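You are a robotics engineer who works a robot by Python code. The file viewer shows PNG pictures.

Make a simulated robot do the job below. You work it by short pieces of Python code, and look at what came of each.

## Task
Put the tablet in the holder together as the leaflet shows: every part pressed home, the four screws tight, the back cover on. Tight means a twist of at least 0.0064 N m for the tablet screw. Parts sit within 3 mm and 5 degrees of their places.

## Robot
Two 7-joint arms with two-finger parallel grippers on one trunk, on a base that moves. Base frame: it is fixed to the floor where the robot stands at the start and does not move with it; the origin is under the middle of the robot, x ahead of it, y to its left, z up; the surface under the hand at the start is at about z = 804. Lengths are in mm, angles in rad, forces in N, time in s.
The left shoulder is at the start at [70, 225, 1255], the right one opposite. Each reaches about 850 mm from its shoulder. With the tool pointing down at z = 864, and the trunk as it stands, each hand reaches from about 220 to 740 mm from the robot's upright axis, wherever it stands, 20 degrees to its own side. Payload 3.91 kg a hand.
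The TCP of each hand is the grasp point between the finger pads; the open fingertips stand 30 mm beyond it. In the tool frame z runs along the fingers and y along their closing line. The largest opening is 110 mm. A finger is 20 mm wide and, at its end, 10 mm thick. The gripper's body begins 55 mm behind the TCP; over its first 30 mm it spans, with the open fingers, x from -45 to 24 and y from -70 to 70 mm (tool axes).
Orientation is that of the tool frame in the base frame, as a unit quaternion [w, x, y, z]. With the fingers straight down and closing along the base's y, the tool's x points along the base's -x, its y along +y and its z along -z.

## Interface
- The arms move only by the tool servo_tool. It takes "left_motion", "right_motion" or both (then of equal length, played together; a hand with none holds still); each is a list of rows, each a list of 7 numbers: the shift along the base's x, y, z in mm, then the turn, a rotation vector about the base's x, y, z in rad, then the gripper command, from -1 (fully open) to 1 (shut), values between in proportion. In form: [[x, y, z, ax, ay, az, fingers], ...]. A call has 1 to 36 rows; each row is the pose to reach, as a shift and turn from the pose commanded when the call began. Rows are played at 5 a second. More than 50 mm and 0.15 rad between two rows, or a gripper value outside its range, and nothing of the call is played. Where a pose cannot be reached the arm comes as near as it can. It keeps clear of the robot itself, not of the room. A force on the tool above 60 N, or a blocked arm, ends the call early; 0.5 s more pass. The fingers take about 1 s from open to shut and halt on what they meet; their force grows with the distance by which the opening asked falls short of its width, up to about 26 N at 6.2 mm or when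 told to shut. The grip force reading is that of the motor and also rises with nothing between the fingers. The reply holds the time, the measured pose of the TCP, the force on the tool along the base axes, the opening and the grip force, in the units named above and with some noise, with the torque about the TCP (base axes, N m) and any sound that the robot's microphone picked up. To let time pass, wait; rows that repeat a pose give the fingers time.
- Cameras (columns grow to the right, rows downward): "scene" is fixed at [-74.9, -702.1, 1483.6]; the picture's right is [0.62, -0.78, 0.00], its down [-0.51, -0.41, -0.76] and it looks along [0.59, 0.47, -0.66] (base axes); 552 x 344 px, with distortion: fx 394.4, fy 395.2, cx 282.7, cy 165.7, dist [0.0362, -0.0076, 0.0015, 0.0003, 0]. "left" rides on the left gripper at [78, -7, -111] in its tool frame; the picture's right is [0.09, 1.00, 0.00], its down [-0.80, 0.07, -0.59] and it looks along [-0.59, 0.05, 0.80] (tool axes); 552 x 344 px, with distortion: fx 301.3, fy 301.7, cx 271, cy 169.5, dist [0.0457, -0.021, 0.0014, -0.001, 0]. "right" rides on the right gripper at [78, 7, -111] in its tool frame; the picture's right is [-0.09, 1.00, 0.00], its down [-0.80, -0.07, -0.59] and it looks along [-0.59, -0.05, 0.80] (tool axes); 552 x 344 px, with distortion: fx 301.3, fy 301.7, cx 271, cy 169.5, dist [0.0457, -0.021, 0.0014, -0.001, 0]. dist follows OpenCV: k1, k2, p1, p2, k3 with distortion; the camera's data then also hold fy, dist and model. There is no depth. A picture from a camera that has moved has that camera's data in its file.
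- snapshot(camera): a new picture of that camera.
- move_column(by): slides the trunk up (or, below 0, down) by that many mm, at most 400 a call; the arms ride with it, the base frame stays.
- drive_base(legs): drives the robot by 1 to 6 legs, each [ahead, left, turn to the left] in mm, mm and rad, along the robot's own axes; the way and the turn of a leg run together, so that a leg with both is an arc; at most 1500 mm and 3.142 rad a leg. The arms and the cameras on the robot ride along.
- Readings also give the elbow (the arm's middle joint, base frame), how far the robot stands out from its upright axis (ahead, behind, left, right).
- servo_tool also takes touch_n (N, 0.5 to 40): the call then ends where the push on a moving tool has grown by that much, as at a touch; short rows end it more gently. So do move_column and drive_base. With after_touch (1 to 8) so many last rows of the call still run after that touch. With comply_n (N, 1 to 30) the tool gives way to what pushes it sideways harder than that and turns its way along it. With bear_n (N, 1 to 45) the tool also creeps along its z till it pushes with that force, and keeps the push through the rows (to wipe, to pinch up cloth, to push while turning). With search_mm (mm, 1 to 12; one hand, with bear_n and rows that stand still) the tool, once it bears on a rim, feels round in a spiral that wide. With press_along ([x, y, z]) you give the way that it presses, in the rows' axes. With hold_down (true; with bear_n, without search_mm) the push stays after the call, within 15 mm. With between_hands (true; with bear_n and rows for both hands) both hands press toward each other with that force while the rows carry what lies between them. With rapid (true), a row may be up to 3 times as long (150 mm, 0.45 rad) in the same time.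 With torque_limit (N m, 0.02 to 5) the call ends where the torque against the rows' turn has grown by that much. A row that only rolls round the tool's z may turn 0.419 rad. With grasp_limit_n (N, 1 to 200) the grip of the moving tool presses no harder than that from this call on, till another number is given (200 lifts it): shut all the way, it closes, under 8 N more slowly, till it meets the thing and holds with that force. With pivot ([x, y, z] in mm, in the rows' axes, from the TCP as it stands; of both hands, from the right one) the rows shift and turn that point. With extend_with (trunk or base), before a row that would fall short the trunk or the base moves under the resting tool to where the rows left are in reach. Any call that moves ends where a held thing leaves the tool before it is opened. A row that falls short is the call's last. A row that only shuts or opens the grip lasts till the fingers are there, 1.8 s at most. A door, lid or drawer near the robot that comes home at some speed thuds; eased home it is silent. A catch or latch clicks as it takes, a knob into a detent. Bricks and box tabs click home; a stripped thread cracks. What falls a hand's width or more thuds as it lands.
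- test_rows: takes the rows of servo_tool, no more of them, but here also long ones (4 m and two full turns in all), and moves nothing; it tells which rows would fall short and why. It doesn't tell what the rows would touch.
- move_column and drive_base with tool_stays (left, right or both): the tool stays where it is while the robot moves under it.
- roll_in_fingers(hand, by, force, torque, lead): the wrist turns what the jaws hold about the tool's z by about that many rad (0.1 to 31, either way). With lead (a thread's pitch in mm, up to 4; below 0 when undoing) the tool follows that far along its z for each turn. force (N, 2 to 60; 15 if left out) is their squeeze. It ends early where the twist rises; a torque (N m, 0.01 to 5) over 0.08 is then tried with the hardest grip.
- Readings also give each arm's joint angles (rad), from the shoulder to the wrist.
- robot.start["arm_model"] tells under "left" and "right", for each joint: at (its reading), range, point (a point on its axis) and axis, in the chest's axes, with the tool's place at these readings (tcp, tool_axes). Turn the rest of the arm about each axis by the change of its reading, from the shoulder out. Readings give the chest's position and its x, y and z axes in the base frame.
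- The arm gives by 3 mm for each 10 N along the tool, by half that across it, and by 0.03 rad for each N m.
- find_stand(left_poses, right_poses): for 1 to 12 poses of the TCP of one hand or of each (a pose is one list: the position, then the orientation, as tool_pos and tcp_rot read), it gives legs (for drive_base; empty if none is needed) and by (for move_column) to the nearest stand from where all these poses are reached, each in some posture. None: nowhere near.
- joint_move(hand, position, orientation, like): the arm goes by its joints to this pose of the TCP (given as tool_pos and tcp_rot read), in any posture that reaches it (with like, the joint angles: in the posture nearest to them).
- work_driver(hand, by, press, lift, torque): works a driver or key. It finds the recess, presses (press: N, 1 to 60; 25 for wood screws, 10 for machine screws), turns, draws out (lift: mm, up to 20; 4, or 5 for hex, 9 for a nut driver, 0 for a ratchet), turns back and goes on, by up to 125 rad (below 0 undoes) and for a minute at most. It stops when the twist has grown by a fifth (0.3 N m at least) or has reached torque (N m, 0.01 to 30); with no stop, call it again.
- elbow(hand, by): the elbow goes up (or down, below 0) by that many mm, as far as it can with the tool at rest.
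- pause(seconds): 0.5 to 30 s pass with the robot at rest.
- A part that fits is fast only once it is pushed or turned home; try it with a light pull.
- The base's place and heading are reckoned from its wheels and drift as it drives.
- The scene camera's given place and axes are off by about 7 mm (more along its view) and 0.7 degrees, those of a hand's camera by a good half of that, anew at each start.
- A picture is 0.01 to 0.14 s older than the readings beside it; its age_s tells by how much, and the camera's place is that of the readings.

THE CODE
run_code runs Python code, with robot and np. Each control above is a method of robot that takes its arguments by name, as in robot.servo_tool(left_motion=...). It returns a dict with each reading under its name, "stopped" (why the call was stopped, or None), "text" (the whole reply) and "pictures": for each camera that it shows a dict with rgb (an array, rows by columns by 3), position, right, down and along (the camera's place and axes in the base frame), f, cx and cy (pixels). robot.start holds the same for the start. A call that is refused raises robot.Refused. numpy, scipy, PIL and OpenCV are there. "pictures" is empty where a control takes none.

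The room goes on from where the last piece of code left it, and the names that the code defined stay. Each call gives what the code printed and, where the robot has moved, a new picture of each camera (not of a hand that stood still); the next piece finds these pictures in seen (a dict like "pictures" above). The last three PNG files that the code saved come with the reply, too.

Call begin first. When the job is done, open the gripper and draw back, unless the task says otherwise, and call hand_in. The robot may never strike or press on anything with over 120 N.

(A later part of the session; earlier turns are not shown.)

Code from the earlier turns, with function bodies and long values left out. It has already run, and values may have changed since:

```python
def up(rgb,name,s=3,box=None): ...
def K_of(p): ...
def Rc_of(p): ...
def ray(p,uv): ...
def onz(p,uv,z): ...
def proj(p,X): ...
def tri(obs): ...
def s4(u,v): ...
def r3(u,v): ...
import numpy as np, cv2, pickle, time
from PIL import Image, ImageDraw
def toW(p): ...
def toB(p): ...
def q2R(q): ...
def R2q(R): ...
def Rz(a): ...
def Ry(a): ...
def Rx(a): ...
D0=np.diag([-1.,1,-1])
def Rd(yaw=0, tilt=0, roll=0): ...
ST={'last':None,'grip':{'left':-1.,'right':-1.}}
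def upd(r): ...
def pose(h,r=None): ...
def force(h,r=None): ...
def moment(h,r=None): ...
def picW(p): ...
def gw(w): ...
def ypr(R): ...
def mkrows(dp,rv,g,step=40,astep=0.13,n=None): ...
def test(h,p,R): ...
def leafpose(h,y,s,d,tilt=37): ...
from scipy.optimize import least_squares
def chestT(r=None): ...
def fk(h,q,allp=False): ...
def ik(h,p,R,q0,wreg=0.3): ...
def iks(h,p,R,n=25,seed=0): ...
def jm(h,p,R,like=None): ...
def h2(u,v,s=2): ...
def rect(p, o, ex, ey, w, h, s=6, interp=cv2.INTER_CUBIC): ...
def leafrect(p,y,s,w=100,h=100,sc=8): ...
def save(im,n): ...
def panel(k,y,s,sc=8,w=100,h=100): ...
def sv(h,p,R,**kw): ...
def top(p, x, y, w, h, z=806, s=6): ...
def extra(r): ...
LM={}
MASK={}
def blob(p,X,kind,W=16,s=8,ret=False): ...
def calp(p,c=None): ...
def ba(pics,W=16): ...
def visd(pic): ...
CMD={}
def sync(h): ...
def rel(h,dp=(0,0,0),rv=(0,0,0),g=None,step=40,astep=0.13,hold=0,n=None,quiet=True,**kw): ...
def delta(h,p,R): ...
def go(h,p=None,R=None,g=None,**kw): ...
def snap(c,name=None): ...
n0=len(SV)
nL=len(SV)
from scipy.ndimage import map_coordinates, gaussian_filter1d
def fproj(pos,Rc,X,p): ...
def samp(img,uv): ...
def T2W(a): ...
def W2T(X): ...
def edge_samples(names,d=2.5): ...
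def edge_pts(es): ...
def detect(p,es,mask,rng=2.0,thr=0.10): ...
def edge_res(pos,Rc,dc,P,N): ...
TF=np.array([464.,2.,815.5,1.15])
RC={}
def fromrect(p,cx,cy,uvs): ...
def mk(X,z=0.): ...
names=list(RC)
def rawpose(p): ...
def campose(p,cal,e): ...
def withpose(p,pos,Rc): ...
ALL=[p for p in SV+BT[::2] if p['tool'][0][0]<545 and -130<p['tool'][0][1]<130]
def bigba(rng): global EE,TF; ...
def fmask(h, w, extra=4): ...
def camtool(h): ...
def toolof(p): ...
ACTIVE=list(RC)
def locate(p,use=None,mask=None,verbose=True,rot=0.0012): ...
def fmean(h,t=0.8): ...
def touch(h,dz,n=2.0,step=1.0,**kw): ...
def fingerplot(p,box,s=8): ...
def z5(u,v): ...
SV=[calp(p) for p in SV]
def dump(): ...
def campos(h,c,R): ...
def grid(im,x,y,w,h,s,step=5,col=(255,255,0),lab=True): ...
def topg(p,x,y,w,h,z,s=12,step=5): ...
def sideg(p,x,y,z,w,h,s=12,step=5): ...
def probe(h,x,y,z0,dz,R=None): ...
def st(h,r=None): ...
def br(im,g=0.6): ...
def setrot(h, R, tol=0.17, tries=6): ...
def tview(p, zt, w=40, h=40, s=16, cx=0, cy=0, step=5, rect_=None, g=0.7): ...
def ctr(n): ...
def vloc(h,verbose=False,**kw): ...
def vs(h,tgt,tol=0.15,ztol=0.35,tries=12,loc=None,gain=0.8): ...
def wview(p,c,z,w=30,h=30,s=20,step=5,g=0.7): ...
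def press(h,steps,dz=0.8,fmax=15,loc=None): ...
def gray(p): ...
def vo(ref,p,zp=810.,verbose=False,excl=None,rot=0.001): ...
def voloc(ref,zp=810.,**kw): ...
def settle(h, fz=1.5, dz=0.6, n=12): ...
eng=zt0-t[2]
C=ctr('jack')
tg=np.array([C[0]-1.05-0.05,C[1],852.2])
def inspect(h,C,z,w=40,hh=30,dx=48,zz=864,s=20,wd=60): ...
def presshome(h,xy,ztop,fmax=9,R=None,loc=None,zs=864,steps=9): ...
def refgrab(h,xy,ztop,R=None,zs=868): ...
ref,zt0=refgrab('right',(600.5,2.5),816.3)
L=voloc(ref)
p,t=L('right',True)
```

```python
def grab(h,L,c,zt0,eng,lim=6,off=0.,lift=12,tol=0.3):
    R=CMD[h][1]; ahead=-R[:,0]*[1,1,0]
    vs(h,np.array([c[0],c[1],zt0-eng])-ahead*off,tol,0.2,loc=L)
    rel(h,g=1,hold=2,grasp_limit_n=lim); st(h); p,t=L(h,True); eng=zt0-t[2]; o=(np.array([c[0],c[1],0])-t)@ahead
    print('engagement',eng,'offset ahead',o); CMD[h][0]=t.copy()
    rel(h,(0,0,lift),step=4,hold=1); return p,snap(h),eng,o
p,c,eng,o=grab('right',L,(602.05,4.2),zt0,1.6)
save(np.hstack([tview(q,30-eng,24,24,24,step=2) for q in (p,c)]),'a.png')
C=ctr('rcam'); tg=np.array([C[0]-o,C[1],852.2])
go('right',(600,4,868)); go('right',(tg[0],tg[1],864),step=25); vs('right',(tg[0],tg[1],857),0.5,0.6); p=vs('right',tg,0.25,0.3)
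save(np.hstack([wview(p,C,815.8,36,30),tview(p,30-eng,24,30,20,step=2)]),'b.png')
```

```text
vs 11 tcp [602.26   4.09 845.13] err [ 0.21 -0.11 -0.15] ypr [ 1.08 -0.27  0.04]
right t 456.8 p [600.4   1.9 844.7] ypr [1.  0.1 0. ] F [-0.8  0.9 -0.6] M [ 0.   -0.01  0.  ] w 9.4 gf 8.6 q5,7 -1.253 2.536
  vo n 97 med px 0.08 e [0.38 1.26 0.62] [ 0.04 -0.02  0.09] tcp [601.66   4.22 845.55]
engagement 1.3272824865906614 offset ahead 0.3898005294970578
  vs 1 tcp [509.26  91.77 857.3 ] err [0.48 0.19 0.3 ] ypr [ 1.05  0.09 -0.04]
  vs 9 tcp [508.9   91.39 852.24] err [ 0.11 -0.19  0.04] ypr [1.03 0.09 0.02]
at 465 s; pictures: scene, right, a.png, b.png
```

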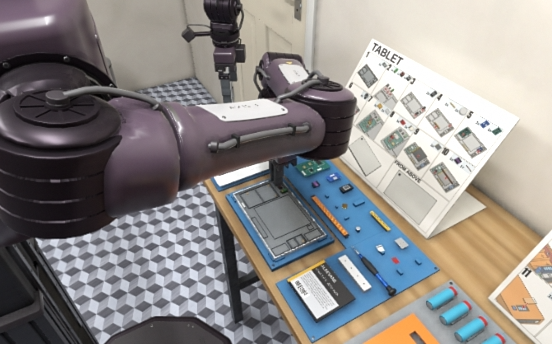

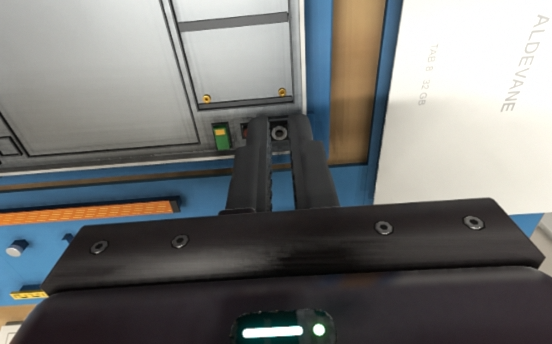

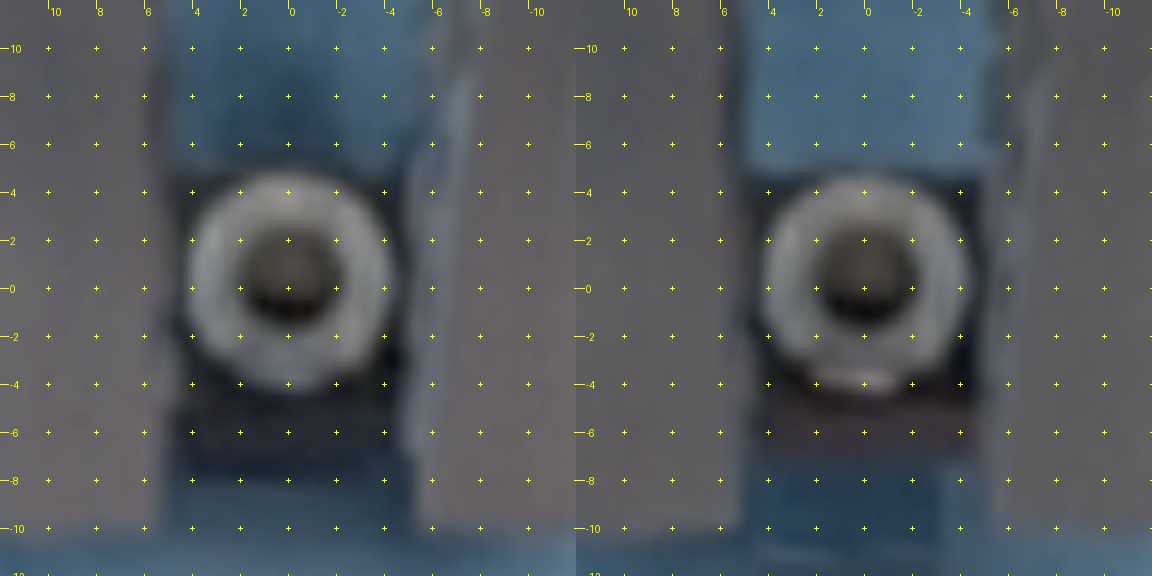

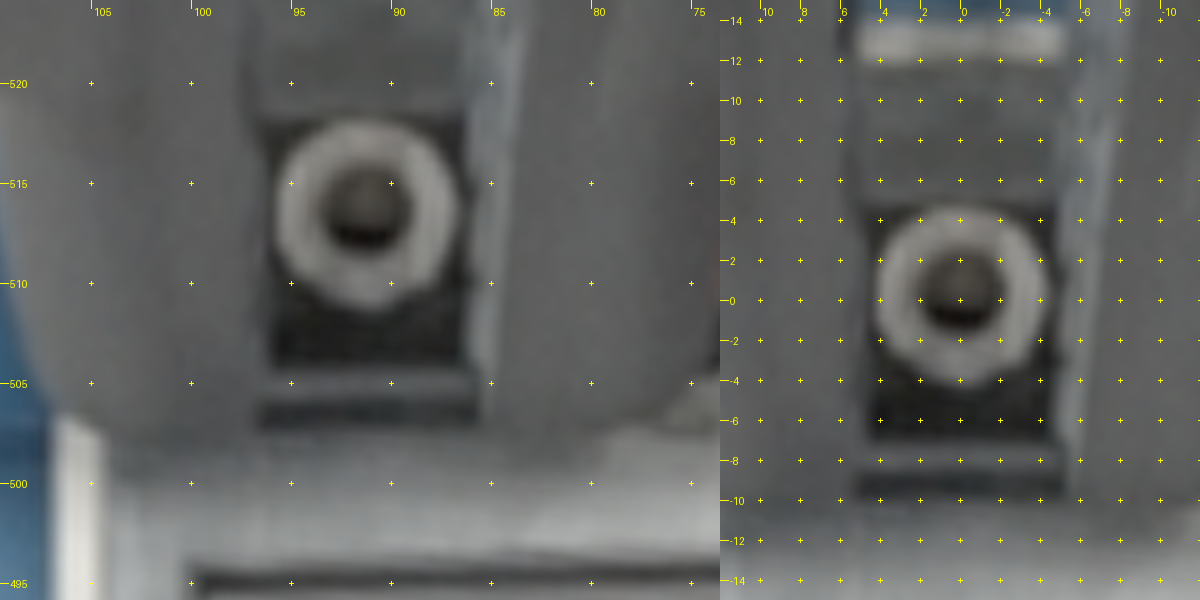

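```python
def land(h,tg,zc,tol=0.3,tries=8,loc=None,over=0.35,hov=0.9):
    # come to a light rest at contact height zc with the xy error within tol
    loc=loc or vloc
    for i in range(tries):
        p,t=loc(h)
        if i and np.abs(t[:2]-tg[:2]).max()<tol and t[2]<zc+0.3: break
        if i and np.abs(t[:2]-tg[:2]).max()<tol: rel(h,(0,0,zc-over-t[2]),hold=1); continue
        if t[2]<zc+0.4: rel(h,(0,0,hov+over),hold=1)
        p=vs(h,(tg[0],tg[1],zc+hov),tol*0.7,0.45,loc=loc); t=toolof(p)[0]
        rel(h,((tg[0]-t[0])*.5,(tg[1]-t[1])*.5,zc-over-t[2]),hold=1)
    p,t=loc(h); F=fmean(h,0.6); print('  land',i,'tcp',t,'err',t[:2]-tg[:2],'F',F); return p,t,F
tg=np.array([509.0,C[1]]); p,t,F=land('right',tg,851.23)
if np.abs(t[:2]-tg).max()<0.35:
    rel('right',g=gw(13.5),hold=3); p,t=vloc('right',True); CMD['right'][0]=t.copy(); rel('right',(0,0,10),step=3)
    save(inspect('right',C,820),'a.png')
```

```text
vs 0 tcp [508.9   91.39 852.25] err [-0.1  -0.18  0.12] ypr [1.03 0.09 0.02]
  vs 9 tcp [509.15  91.65 852.41] err [0.15 0.08 0.28] ypr [1.06 0.12 0.04]
  vs 11 tcp [509.13  91.66 852.12] err [ 0.13  0.09 -0.01] ypr [1.09 0.1  0.07]
  vs 5 tcp [508.92  91.47 851.97] err [-0.08 -0.11 -0.16] ypr [1.06 0.14 0.03]
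  vs 0 tcp [508.87  91.64 852.4 ] err [-0.13  0.06  0.27] ypr [1.02 0.14 0.03]
  land 5 tcp [508.93  91.3  851.05] err [-0.07 -0.28] F [-0.19 -0.18  0.92]
  locate n 66 med 0.031 e [-1.25 -0.33 -0.17] [-0.05  0.01  0.04] tcp [508.86  90.38 851.04] vs cmd [-0.08 -1.23  0.16]
  locate n 32 med 0.028 e [-0.02 -1.13  0.04] [-0.    0.   -0.03] tcp [557.93  92.72 862.59] vs cmd [ 0.77  0.22 -1.41]
at 488 s; pictures: scene, right, a.png
```

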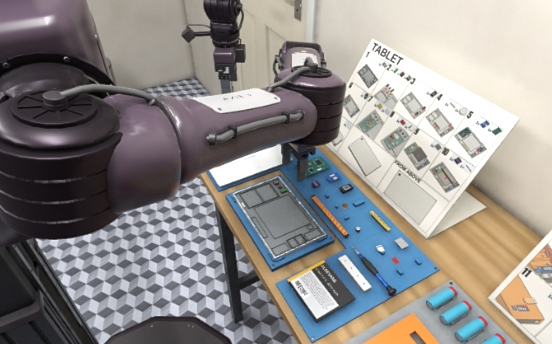

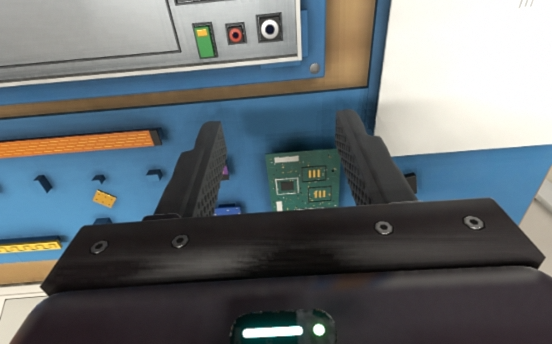

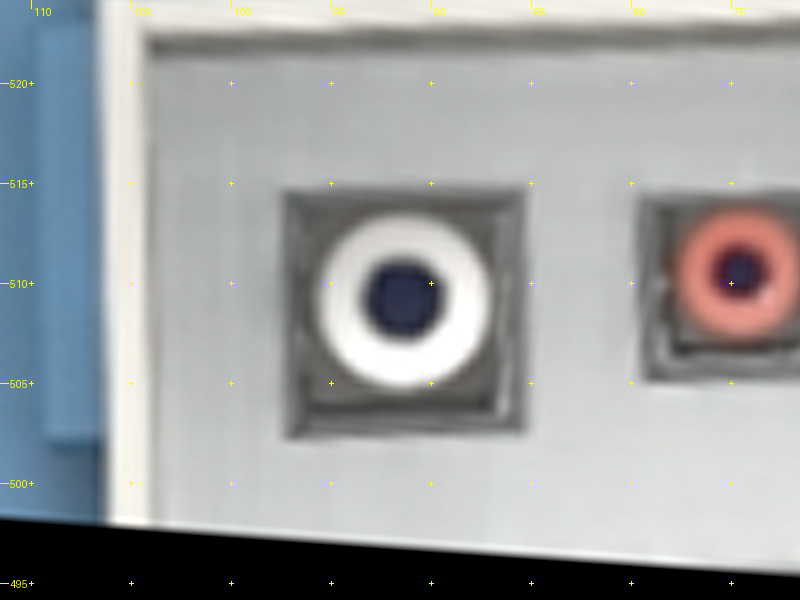

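```python
presshome('right',(509,90.5),820.2); ACTIVE.remove('rcam'); dump()
ims=[]
for i,pp in enumerate(SV):
    if i>=n0:
        uv=proj(pp,(636,163,809))
        if 10<uv[0]<540 and 10<uv[1]<300 and not MASK[pp['cam']][int(uv[1]),int(uv[0])]: print(i,pp['cam'],pp['tool'][0].round(0),ypr(pp['tool'][1]).round(0),uv)
save(np.hstack([wview(SV[nL+19],(636,163),809,56,50,14),wview(SV[nL+20],(636,163),809,56,50,14)]),'a.png')
save(np.hstack([wview(SV[n0+7],(655,0),815,40,50,13),wview(SV[n0+8],(655,0),815,40,50,13),wview(SV[n0+12],(655,0),815,40,50,13)]),'b.png')
```

```text
vs 1 tcp [508.82  90.93 851.96] err [-0.18  0.43 -0.04] ypr [ 0.88  0.16 -0.32]
   press 0 F [ 0.7 -0.3  0.2] tcp [508.64  91.57 850.95] cmd z 851.06
   >> heard: snap
   press 1 F [ 0.1 -0.3  0.9] tcp [508.7   90.89 850.07] cmd z 850.16
   press 2 F [ 0.1 -1.9  4.3] tcp [508.62  91.08 850.05] cmd z 849.26
   press 3 F [ 1.6 -1.5  6.3] tcp [508.78  91.06 849.86] cmd z 848.36
   press 4 F [ 0.2 -3.2  9.8] tcp [508.79  91.13 849.82] cmd z 847.46
27 right [620.  49. 865.] [ 0. -0. -0.] [466.53 118.55]
29 right [620.  51. 870.] [-180.    0.    0.] [89.57 96.76]
50 left [640.  68. 864.] [-0. -0. -0.] [435.28 120.89]
51 left [661.  99. 865.] [ -0. -10.   0.] [386.14  97.85]
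52 left [639. 169. 870.] [-0. -0. -0.] [265.6   99.36]
53 left [641. 119. 869.] [-90.  -0.   0.] [271.79  26.67]
54 left [561. 209. 899.] [ 0. -0.  0.] [206.72 170.97]
56 left [482. 209. 958.] [-90.  -0.  -0.] [430.19 127.59]
at 496 s; pictures: scene, right, a.png, b.png
```

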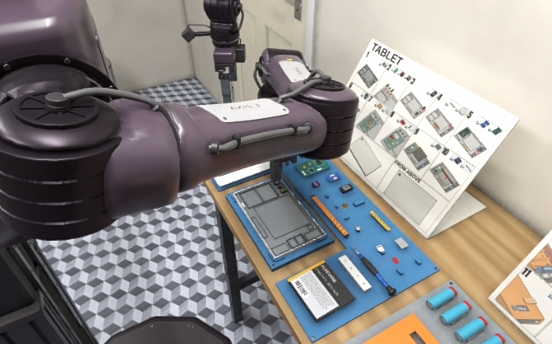

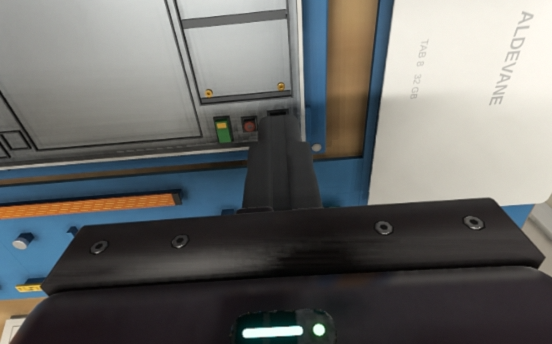

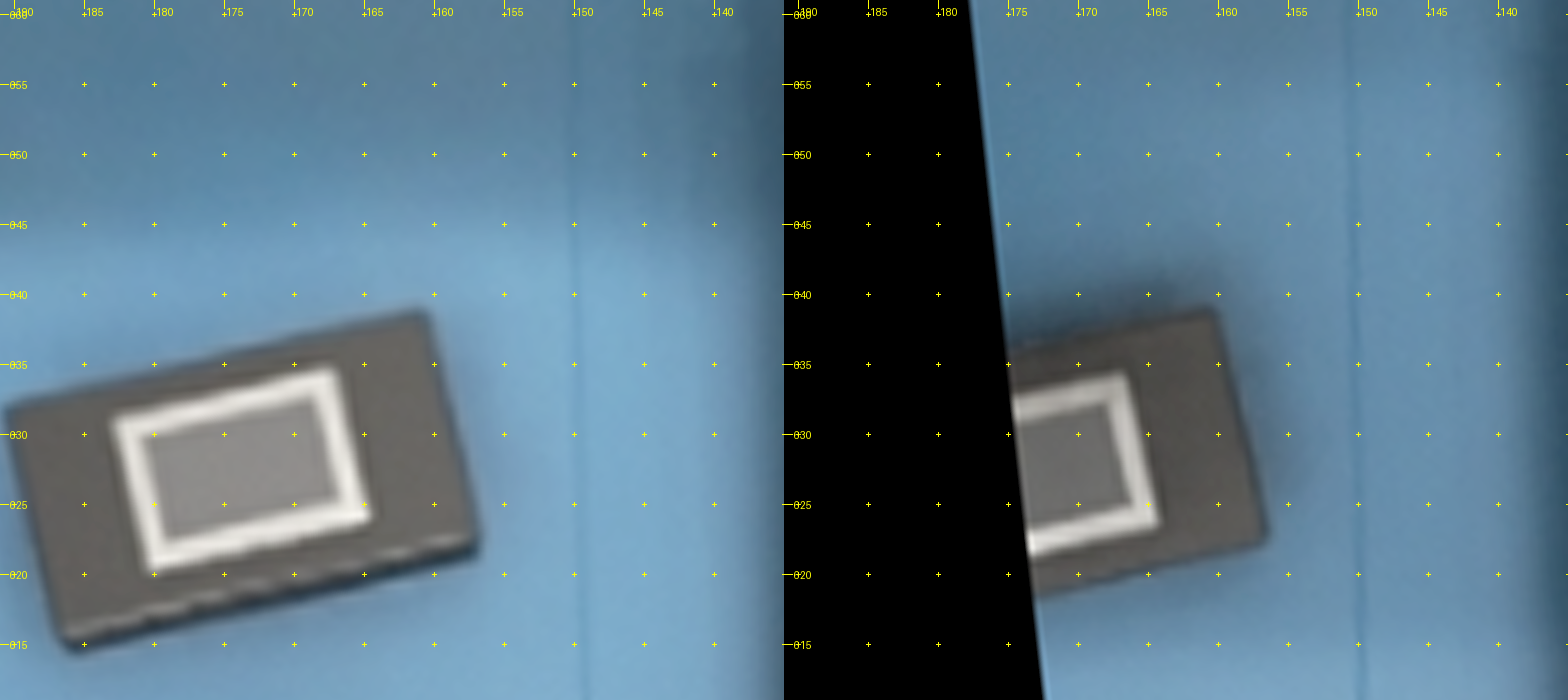

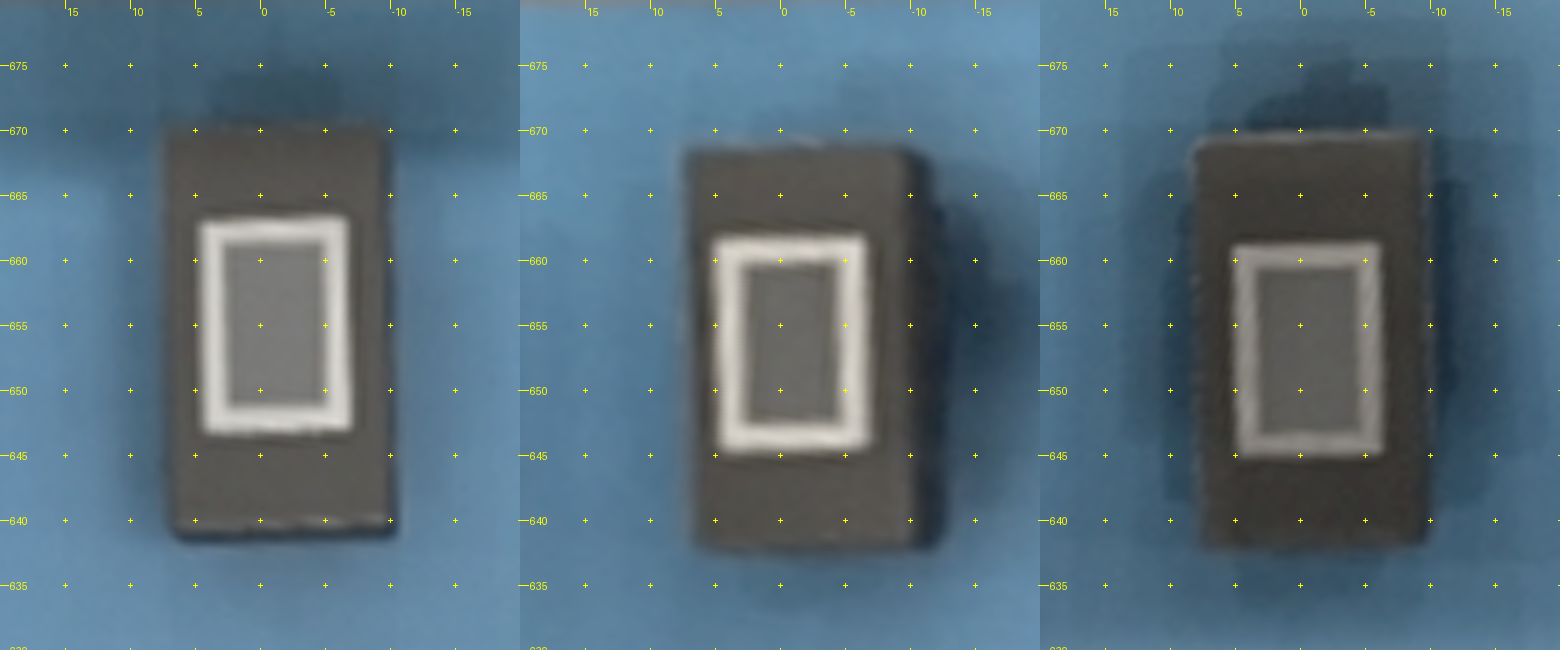

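```python
lib11=r'''
def fitrect(p,c,yaw,Lx,Ly,z,chan=(1,1,1),pol=1,rng=1.5,edges=(0,1,2,3),free=True,mask=None,its=3,verbose=True,inset=1.2):
    # pol=+1: chan is higher inside than outside. z may be a list per edge (near, far, right, left)
    g=np.asarray(p['rgb']).astype(float)@np.array(chan,float); m=fmask(p['cam'],p['w'],1) if mask is None else mask
    zs=np.ones(4)*z; x=np.array([c[0],c[1],yaw,Lx,Ly],float)
    for it in range(its):
        R=Rz(x[2])[:2,:2]; obs=[]
        for e in edges:
            n=np.array([[-1,0],[1,0],[0,-1],[0,1]][e],float); a=n[::-1]; hl=(x[3] if e<2 else x[4])/2; al=(x[4] if e<2 else x[3])/2-inset
            ts=np.linspace(-al,al,max(3,min(25,int(al*2/1.2)))); s=np.arange(-rng-.5,rng+.51,.08)
            Q=(n*(hl+s[None,:,None,None])+a*(ts[:,None,None,None]+np.array([-.4,0,.4])[None,None,:,None]))@R.T+x[:2]
            uv=fproj(p['position'],Rc_of(p),np.concatenate([Q,np.full(Q.shape[:-1]+(1,),zs[e])],-1),p)
            ok=((uv[...,0]>1)&(uv[...,0]<550)&(uv[...,1]>1)&(uv[...,1]<342)).all((1,2)); ui=np.clip(uv.round().astype(int),0,[551,343]); ok&=~m[ui[...,1],ui[...,0]].astype(bool).any((1,2))
            d=-pol*gaussian_filter1d(samp(g,uv).mean(2),3,axis=1,order=1)
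            for k in np.where(ok)[0]:
                i=d[k,6:-6].argmax()+6
                if d[k,i]<=0 or i<=6 or i>=len(s)-7: continue
                w=np.maximum(d[k,i-5:i+6]-.6*d[k,i],0); obs.append((e,(n*(hl+(s[i-5:i+6]*w).sum()/w.sum())+a*ts[k])@R.T+x[:2]))
        E=np.array([o[0] for o in obs]); P=np.array([o[1] for o in obs]); Ns=np.array([[-1,0],[1,0],[0,-1],[0,1]],float)[E]
        def f(y):
            r=(((P-y[:2])@Rz(y[2])[:2,:2])*Ns).sum(1)-np.where(E<2,y[3],y[4])/2
            return np.r_[r,(y[3:]-[Lx,Ly])*(0.05 if free else 30),(y[:3]-x[:3])*0.003]
        s_=least_squares(f,x,loss='soft_l1',f_scale=0.1); x=s_.x; rng=max(0.8,rng*0.7)
    if verbose: print('  rect',x,'n',np.bincount(E,minlength=4),'med',np.median(np.abs(s_.fun[:len(E)])).round(3))
    return x
def drawrect(im,c,w,h,s,x,col=(255,0,255)):
    I=Image.fromarray(im); d=ImageDraw.Draw(I); P=np.array([[-1,-1],[1,-1],[1,1],[-1,1],[-1,-1]])*x[3:5]/2@Rz(x[2])[:2,:2].T+x[:2]
    d.line([((c[1]+w/2-q[1])*s,(c[0]+h/2-q[0])*s) for q in P],fill=col); return np.array(I)
def inhand(p,c,yaw):
    t,R=toolof(p); yw=ypr(R)[0]; d=Rz(-yw)[:2,:2]@(np.array(c[:2])-t[:2]); return d,(yaw-yw+180)%360-180
def aim(C,d,dy=0.,yaw=None):
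    yw=(TF[3] if yaw is None else yaw)-dy; return np.array(C[:2])-Rz(yw)[:2,:2]@d,yw
'''
exec(lib11)
h='right'
ref,zt0=refgrab(h,(654,-1),814.8)
rel(h,(0,0,5),step=2); rel(h,g=gw(28),hold=3)
L=voloc(ref); p,t=L(h,True)
x=fitrect(p,(654.5,-1),1.1,16,11.2,zt0-30+0.2,rng=3)
save(drawrect(wview(p,x[:2],zt0-30,40,44,14),x[:2],40,44,14,x),'a.png')
```

```text
settle 0 F [0.7 0.2 3.1] read [655.05   0.52 846.5 ]
ref [655.47  -0.16 846.2 ] cmd [654.   -1.  846.7]
  vo n 129 med px 0.07 e [ 0.57 -0.26  0.29] [ 0.04 -0.05 -0.07] tcp [655.43  -0.34 850.79]
  rect [653.75  -1.29   1.47  16.14  11.11] n [ 7  7 11 11] med 0.033
at 503 s; pictures: scene, right, a.png
```

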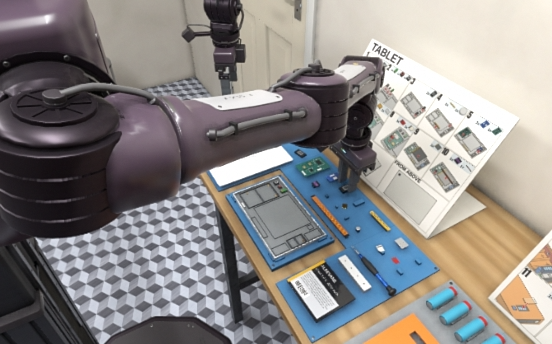

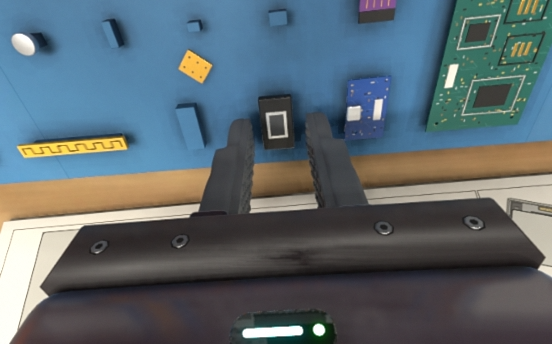

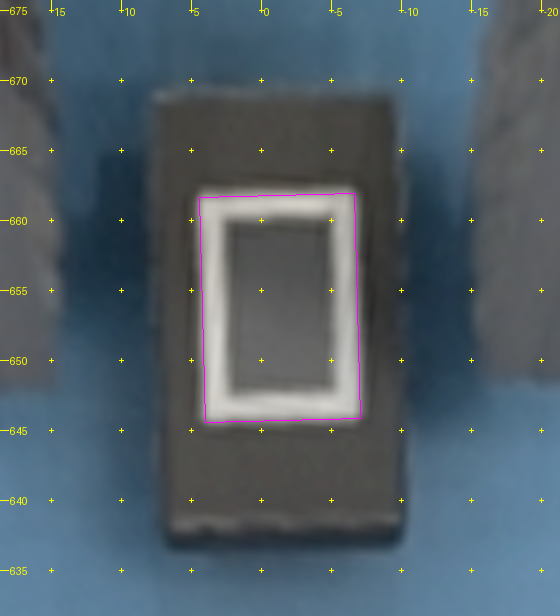

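```python
p,c,eng,o=grab(h,L,x[:2],zt0,1.6)
def inhand_fit(c,zt,c0,Lx,Ly,yaw=0,**kw):
    # fit a rectangle on the plane tool z = zt, in tool-fixed axes (x ahead, y left)
    pos,Rc=camtool(c['cam']); q=dict(c); q['position']=D0@pos; q['right'],q['down'],q['along']=(D0@Rc).T
    return fitrect(q,c0,yaw,Lx,Ly,-zt if np.isscalar(zt) else [-z for z in zt],**kw)
x1=inhand_fit(p,30-eng-0.2,(o,0),16,11.2); x2=inhand_fit(c,30-eng-0.2,(o,0),16,11.2)
save(np.hstack([tview(q,30-eng,30,40,16) for q in (p,c)]),'a.png')
C=ctr('spk2'); tg,yw=aim(C,x2[:2],0); print(tg,yw)
go(h,(654,-1,868)); go(h,(tg[0],tg[1],866),step=25); setrot(h,Rd(yw)); p=vs(h,(tg[0],tg[1],855),0.5,0.6)
x3=inhand_fit(p,30-eng-0.2,(o,0),16,11.2)
save(wview(p,C,815.8,50,50,14),'b.png')
```

```text
vs 11 tcp [654.4   -1.59 844.58] err [ 0.65 -0.3  -0.02] ypr [ 0.92 -0.13  0.23]
right t 511.4 p [653.1  -1.4 844.6] ypr [ 1.  -0.4  0. ] F [ 0.7 -0.   0.5] M [0.01 0.01 0.01] w 17.6 gf 4.1 q5,7 -1.258 2.293
  vo n 124 med px 0.05 e [-0.29 -0.55  1.03] [-0.01 -0.   -0.08] tcp [653.79  -1.62 844.82]
engagement 1.3720708854984878 offset ahead -0.03441370924108222
  rect [-0.29 -0.05  0.09 16.23 11.12] n [ 7  7 11 11] med 0.024
  rect [-0.29 -0.05  0.13 16.22 11.12] n [ 7  7 11 11] med 0.023
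[426.27 -87.26] 1.1009824753030564
  rot err [ 0.01 -0.25  0.04] tries 5
  vs 3 tcp [426.22 -87.28 855.14] err [-0.05 -0.02  0.14] ypr [ 1.02 -0.25 -0.01]
  rect [-0.25 -0.05  0.02 16.14 11.13] n [ 7  7 11 11] med 0.02
at 521 s; pictures: scene, right, a.png, b.png
```

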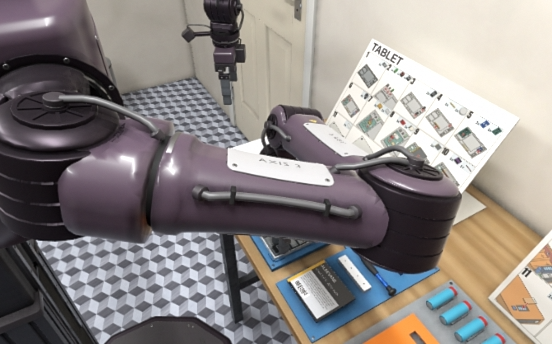

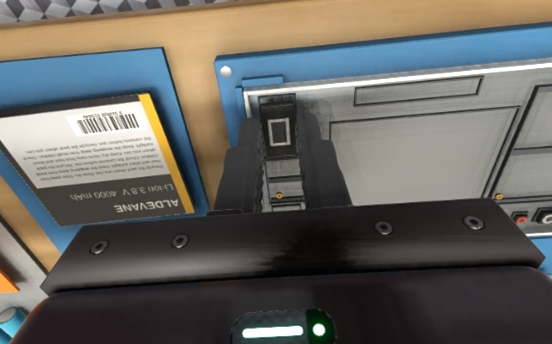

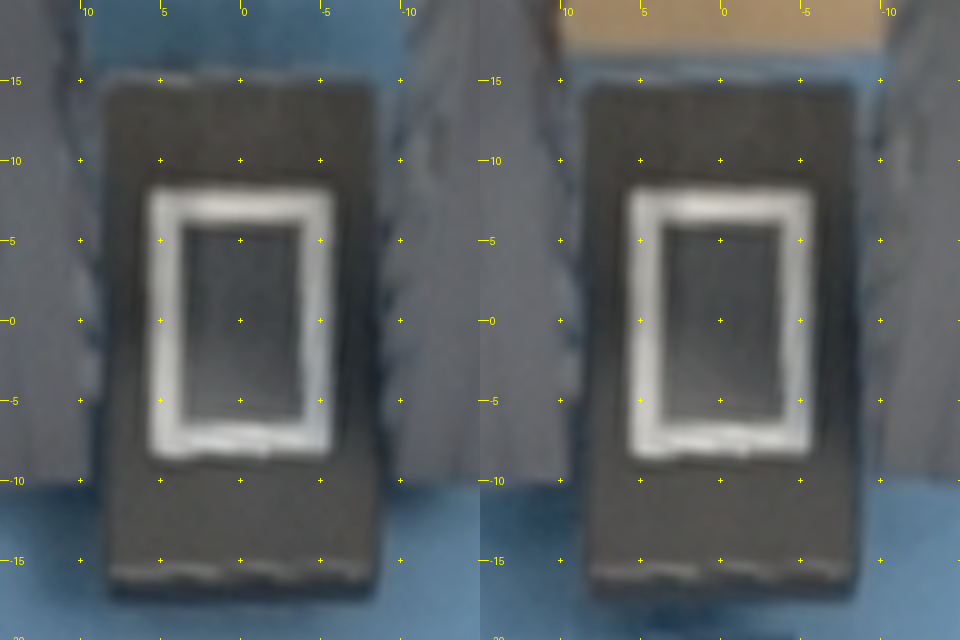

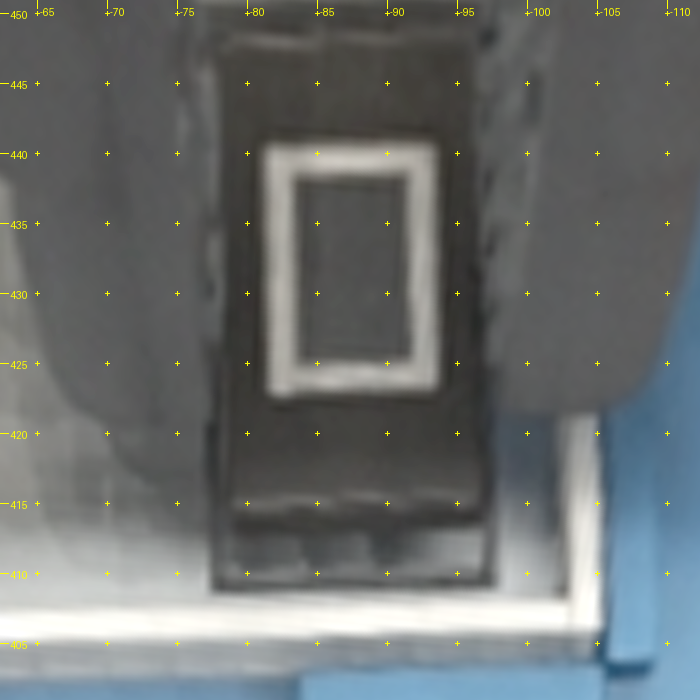

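```python
def release(h,wopen,loc=None):
    rel(h,g=gw(wopen),hold=3); p,t=(loc or vloc)(h); CMD[h][0]=t.copy(); rel(h,(0,0,10),step=3)
p,t,F=land(h,tg,851.15)
if np.abs(t[:2]-tg).max()<0.35:
    release(h,22)
    im=inspect(h,C,819,40,46,dx=35,s=14); p,t=vloc(h); x=fitrect(p,C,1.1,16,11.2,819.2); print(x[:2]-C[:2]); save(im,'a.png')
```

```text
vs 11 tcp [426.56 -86.76 852.04] err [ 0.29  0.5  -0.01] ypr [ 0.96 -0.18  0.03]
  land 1 tcp [426.11 -87.44 851.06] err [-0.16 -0.18] F [ 0.09 -0.37  0.19]
  locate n 166 med 0.042 e [-1.27  0.07 -0.61] [ 0.05 -0.   -0.  ] tcp [460.2  -87.47 864.47] vs cmd [-0.78 -0.83  0.47]
  rect [425.97 -87.25   0.93  16.17  11.2 ] n [ 7  7 11 11] med 0.021
[-0.01  0.07]
at 532 s; pictures: scene, right, a.png
```

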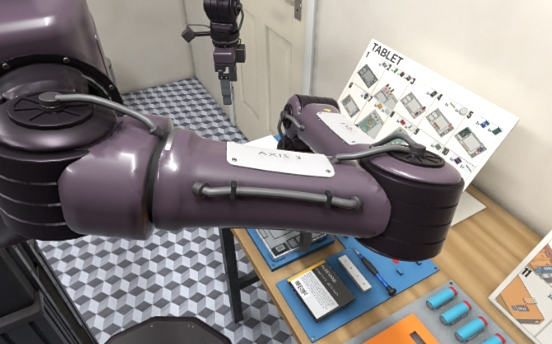

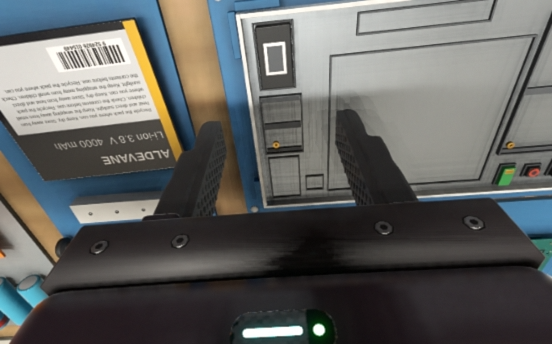

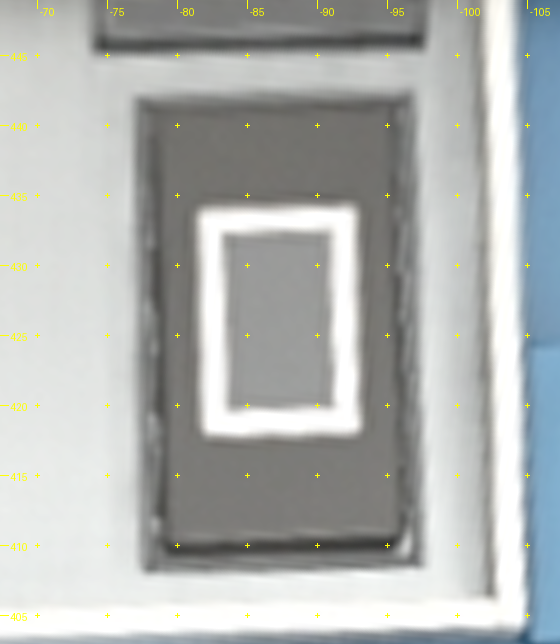

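```python
presshome(h,(426,-86.5),819.1); ACTIVE.remove('spk2')
go('right',(450,-150,930)); go('right',(480,-380,980),Rd(30),g=-1)
h='left'
go(h,(500,80,930),Rd(0)); go(h,(480,20,880),hold=2); vs(h,(480,20,875),0.5,0.4); go(h,(480,20,890))
go(h,(627.5,173.7,890),Rd(-76.9),g=1,grasp_limit_n=15); setrot(h,Rd(-76.9))
ref,zt0=refgrab(h,(627.5,173.7),809.5)
rel(h,(0,0,5),step=2); rel(h,g=gw(28),hold=3)
L=voloc(ref,808); p,t=L(h,True)
x=fitrect(p,(627.5,173.7),-76.9,16,11.2,zt0-30+0.2,rng=3)
save(drawrect(wview(p,x[:2],zt0-30,44,40,14),x[:2],44,40,14,x),'a.png')
```

```text
vs 5 tcp [425.59 -86.91 850.48] err [-0.41 -0.41 -0.42] ypr [ 1.18 -0.22 -0.21]
   press 0 F [-0.4  0.5  0.1] tcp [426.08 -86.93 849.98] cmd z 849.58
   >> heard: snap
   press 1 F [ 0.7 -1.1  1.9] tcp [426.21 -86.94 850.02] cmd z 848.68
   press 2 F [ 1.2 -1.7  4.6] tcp [426.18 -86.91 849.99] cmd z 847.78
   press 3 F [ 0.6 -2.2  7.2] tcp [426.16 -86.92 850.  ] cmd z 846.88
   press 4 F [ 0.4 -2.9  9.4] tcp [426.17 -86.91 849.95] cmd z 845.98
  vs 4 tcp [480.25  20.29 875.1 ] err [0.25 0.29 0.1 ] ypr [ 0.32  0.14 -0.36]
  rot err [-0.11 -0.12  0.01] tries 1
  settle 7 F [0.8 0.3 3.8] read [627.11 174.22 839.9 ]
ref [626.29 173.54 839.03] cmd [627.5 173.7 837.2]
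  vo n 20 med px 0.09 e [-0.82 -0.47  1.47] [-0.01 -0.02  0.02] tcp [626.49 173.55 842.85]
  rect [626.42 173.45 -77.09  16.13  11.11] n [ 7  7 11 11] med 0.03
at 569 s; pictures: scene, right, left, a.png
```

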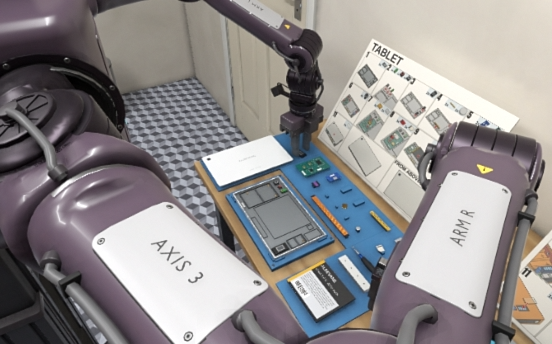

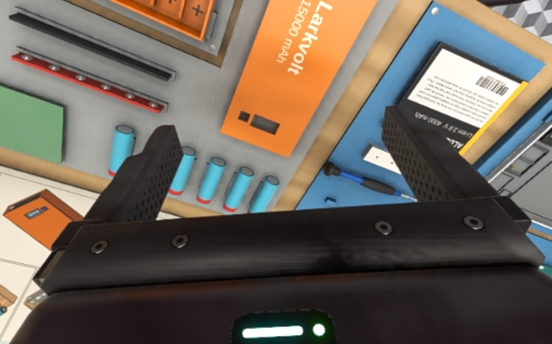

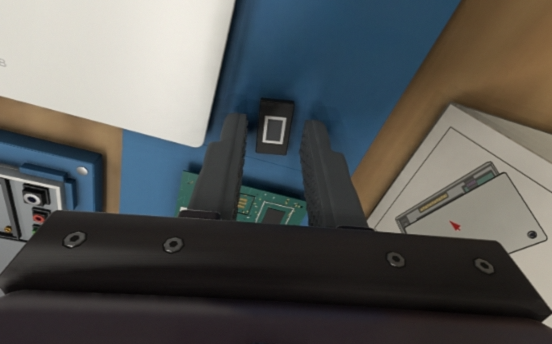

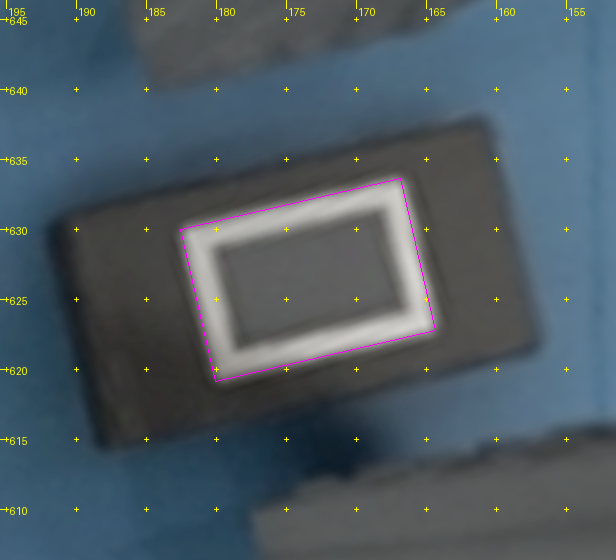

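```python
p,c,eng,o=grab(h,L,x[:2],zt0,1.7,tol=0.4)
x2=inhand_fit(c,30-eng-0.2,(o,0),16,11.2)
rel(h,(0,0,25),step=15); go(h,(520,40,875),Rd(1.1),step=25,astep=0.1)
C=ctr('spk1'); tg,yw=aim(C,x2[:2],0)
go(h,(tg[0],tg[1],866),step=25); setrot(h,Rd(yw)); p=vs(h,(tg[0],tg[1],855),0.5,0.6)
x3=inhand_fit(p,30-eng-0.2,(o,0),16,11.2); tg,yw=aim(C,x3[:2],0)
save(wview(p,C,815.8,50,50,12),'b.png')
p,t,F=land(h,tg,851.2)
if np.abs(t[:2]-tg).max()<0.35:
    release(h,22)
    im=inspect(h,C,819,40,46,dx=30,s=12); p,t=vloc(h); x=fitrect(p,C,1.1,16,11.2,819.2); print(x[:2]-C[:2]); save(im,'a.png')
```

```text
vs 11 tcp [626.06 173.49 837.7 ] err [-0.35  0.05  0.37] ypr [-76.47  -0.01  -0.09]
left t 576.9 p [627.  173.3 837.5] ypr [-76.5  -0.3  -0.2] F [ 0.7 -0.   0.4] M [ 0.01 -0.02 -0.01] w 17.6 gf 7.3 q5,7 -1.018 1.107
  vo n 24 med px 0.07 e [-0.24 -0.23  1.13] [-0.02  0.04  0.06] tcp [626.89 173.3  838.4 ]
engagement 0.6362447838821481 offset ahead -0.2523549469998263
  rect [ 0.12 -0.05  0.1  16.21 11.11] n [ 7  7 11  5] med 0.022
  rot err [ 0.37 -0.4   0.14] tries 5
  vs 2 tcp [505.33 -85.97 855.11] err [-0.22 -0.21  0.11] ypr [ 0.97 -0.3  -0.34]
  rect [ 0.13 -0.04  0.01 16.24 11.18] n [ 7  7 11  5] med 0.029
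  vs 11 tcp [505.15 -85.75 851.33] err [-0.39  0.02 -0.77] ypr [ 0.96 -0.3  -0.32]
  land 2 tcp [505.61 -85.49 851.28] err [0.07 0.28] F [ 0.55 -0.02  1.34]
  locate n 29 med 0.037 e [ 0.63 -0.47  0.12] [ 0.01 -0.   -0.04] tcp [535.18 -88.91 863.25] vs cmd [-0.48 -3.68 -0.75]
  rect [505.68 -86.26   1.27  16.18  10.76] n [ 6  5 10 11] med 0.026
[ 0.   -0.45]
at 599 s; pictures: scene, left, b.png, a.png
```

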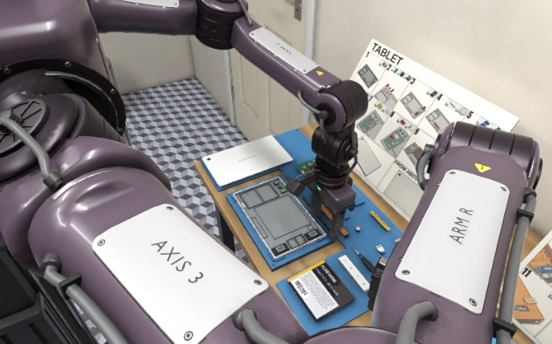

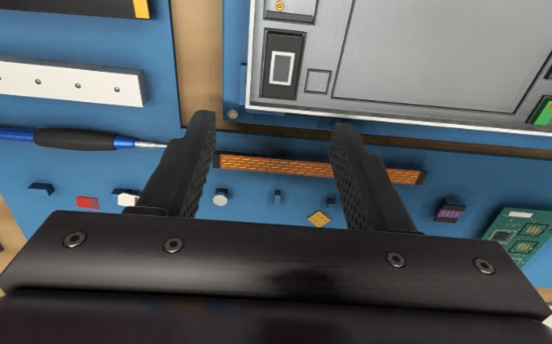

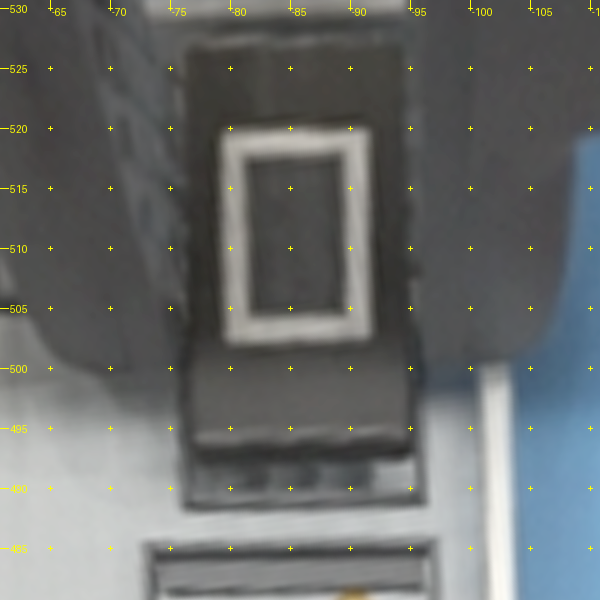

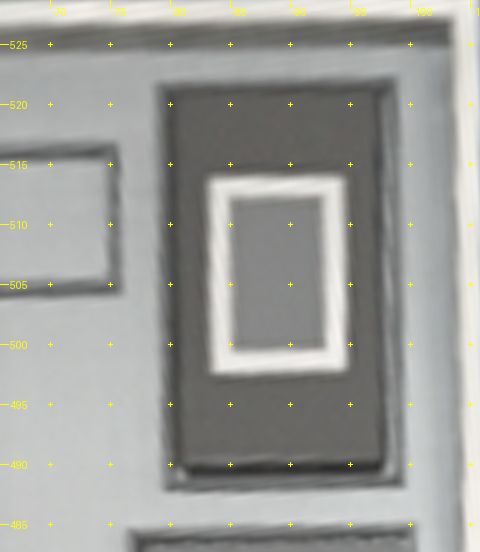

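```python
lib12=r'''
STEP={}   # name -> (channel weights, polarity(+1: higher inside), mode, min contrast)
_detect_ridge=detect
def detect(p,es,mask,rng=2.0,thr=0.10):
    isr=np.array([n not in STEP for n,e,t in es]); I=[];Dc=[]
    if isr.any():
        ii=np.where(isr)[0]; a,b=_detect_ridge(p,[es[i] for i in ii],mask,rng,thr); I.append(ii[a]);Dc.append(b)
    o=W2T(p['position']); Rc=Rc_of(p)
    for n in set(n for n,e,t in es if n in STEP):
        ch,pol,mode,mc=STEP[n]; ii=np.array([i for i,x in enumerate(es) if x[0]==n]); sub=[es[i] for i in ii]
        g=np.asarray(p['rgb']).astype(float)@np.array(ch,float)
        P,N=edge_pts(sub); sg=np.array([1 if e%2 else -1 for _,e,_ in sub]); No=N*sg[:,None]; A=N[:,[1,0,2]]
        s=np.arange(-rng-.6,rng+.61,.1)
        uv=fproj(p['position'],Rc,T2W(P[:,None,None]+s[None,:,None,None]*No[:,None,None]+np.array([-.8,0,.8])[None,None,:,None]*A[:,None,None]),p)
        ok=((uv[...,0]>2)&(uv[...,0]<549)&(uv[...,1]>2)&(uv[...,1]<341)).all((1,2)); ui=np.clip(uv.round().astype(int),0,[551,343]); ok&=~mask[ui[...,1],ui[...,0]].astype(bool).any((1,2))
        if mode=='sil': ok&=((o-P)*No).sum(1)<4
        d=-pol*gaussian_filter1d(samp(g,uv).mean(2),2.5,axis=1,order=1)*10
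        i=d[:,6:-6].argmax(1)+6; ar=np.arange(len(sub)); ok&=(d[ar,i]>mc)&(i>6)&(i<len(s)-7)
        w=np.maximum(d[ar[:,None],i[:,None]+np.arange(-5,6)]-.6*d[ar,i][:,None],1e-6); off=(s[i[:,None]+np.arange(-5,6)]*w).sum(1)/w.sum(1)
        dd=(T2W(P+off[:,None]*No)-p['position'])@Rc; dd/=np.linalg.norm(dd,axis=1,keepdims=True)
        I.append(ii[ok]);Dc.append(dd[ok])
    return np.concatenate(I),np.concatenate(Dc)
def learn(n,pics,rngs=(2.5,1.5,1.0),zsd=3.):
    z0=RC[n][4]
    for rng in rngs:
        es=edge_samples([n]); P0,N=edge_pts(es); ei=np.array([e for _,e,_ in es])
        D=[detect(p,es,fmask(p['cam'],p['w']),rng) for p in pics]; v0=RC[n].copy()
        def f(v):
            P=P0.copy(); P[np.arange(len(es)),ei//2]=v[ei]; P[:,2]=v[4]
            return np.r_[np.concatenate([edge_res(p['position'],Rc_of(p),dc,P[i],N[i]) for p,(i,dc) in zip(pics,D) if len(i)]),(v[:4]-v0[:4])*.02,(v[4]-z0)*.1/zsd]
        s=least_squares(f,v0,loss='soft_l1',f_scale=0.1); RC[n]=s.x
    print(n,RC[n],'size',RC[n][1]-RC[n][0],RC[n][3]-RC[n][2],'n',np.bincount(np.concatenate([ei[i] for i,_ in D]),minlength=4),'med',np.median(np.abs(s.fun)).round(3))
'''
exec(lib12)
OLD=[locate(q,use=names,verbose=False) for q in ALL[:30:2]+ALL[13:30:3]]
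RC['wall']=np.array([-62.5,62.5,-105.,105.,5.4]); STEP['wall']=((1,0,-0.35),1,'sil',25)
learn('wall',OLD)
ACTIVE.append('wall')
for q in OLD[:6]+OLD[-4:]:
    a=locate(q,use=['wall'],verbose=False); print(q['cam'],(toolof(a)[0]-toolof(q)[0]).round(2))
p,t=vloc(h,True); x=fitrect(p,C,1.1,16,11.2,820); print(x[:2]-C[:2])
```

```text
wall [ -62.28   62.43 -105.61  103.76    5.12] size 124.70763251278144 209.3720519339131 n [258 460 204 263] med 0.04
right [ 0.15 -0.   -0.04]
right [ 0.09  0.03 -0.  ]
right [-0.02  0.16 -0.15]
right [-0.05  0.08 -0.12]
right [0.18 0.11 0.16]
right [-0.04  0.15  0.03]
left [-0.1   0.09  0.1 ]
left [-0.05  0.07 -0.03]
left [ 0.05  0.06 -0.06]
left [ 0.25  0.06 -0.44]
  locate n 59 med 0.035 e [ 0.77 -0.36 -0.32] [ 0.01 -0.01 -0.04] tcp [535.31 -88.8  862.81] vs cmd [ 0.13  0.11 -0.44]
  rect [505.41 -86.23   1.21  16.04  10.62] n [ 5  6 10 11] med 0.037
[-0.26 -0.42]
at 599 s; pictures: none, as the robot has not moved
```

```python
upd(robot.pause(seconds=0.5)); st('left'); print(ST['last']['robot x, y, heading'],toW(ST['last']['chest position']))
q=snap('left'); print(toolof(q)[0],CMD['left'][0])
old=calp(SV[nL+2])
save(np.vstack([wview(q,(560,-85),813,130,110,7,10),]),'a.png')
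save(np.vstack([wview(SV[n0+3],(560,-85),813,130,110,7,10),]),'b.png')
for k in ('H3','S1'): print(k,LM[k],blob(q,LM[k]-[0,0,3],k[0],20,ret=True))
```

```text
left t 599.8 p [534.9 -87.2 862.8] ypr [ 1.  -0.3 -0.2] F [-0.1 -0.  -0.3] M [-0.02 -0.01 -0.02] w 59.4 gf 0.0 q5,7 -1.29 2.822
[28.1, -169.4, -0.391] [  75.52   -4.77 1265.4 ]
[534.82 -88.73 862.84] [535.18 -88.91 863.25]
H3 [ 535.96 -110.29  813.98] [ 536.86 -112.58  810.98]
S1 [ 528.88 -172.6   816.24] [ 529.28 -174.94  813.24]
at 600 s; pictures: scene, a.png, b.png
```

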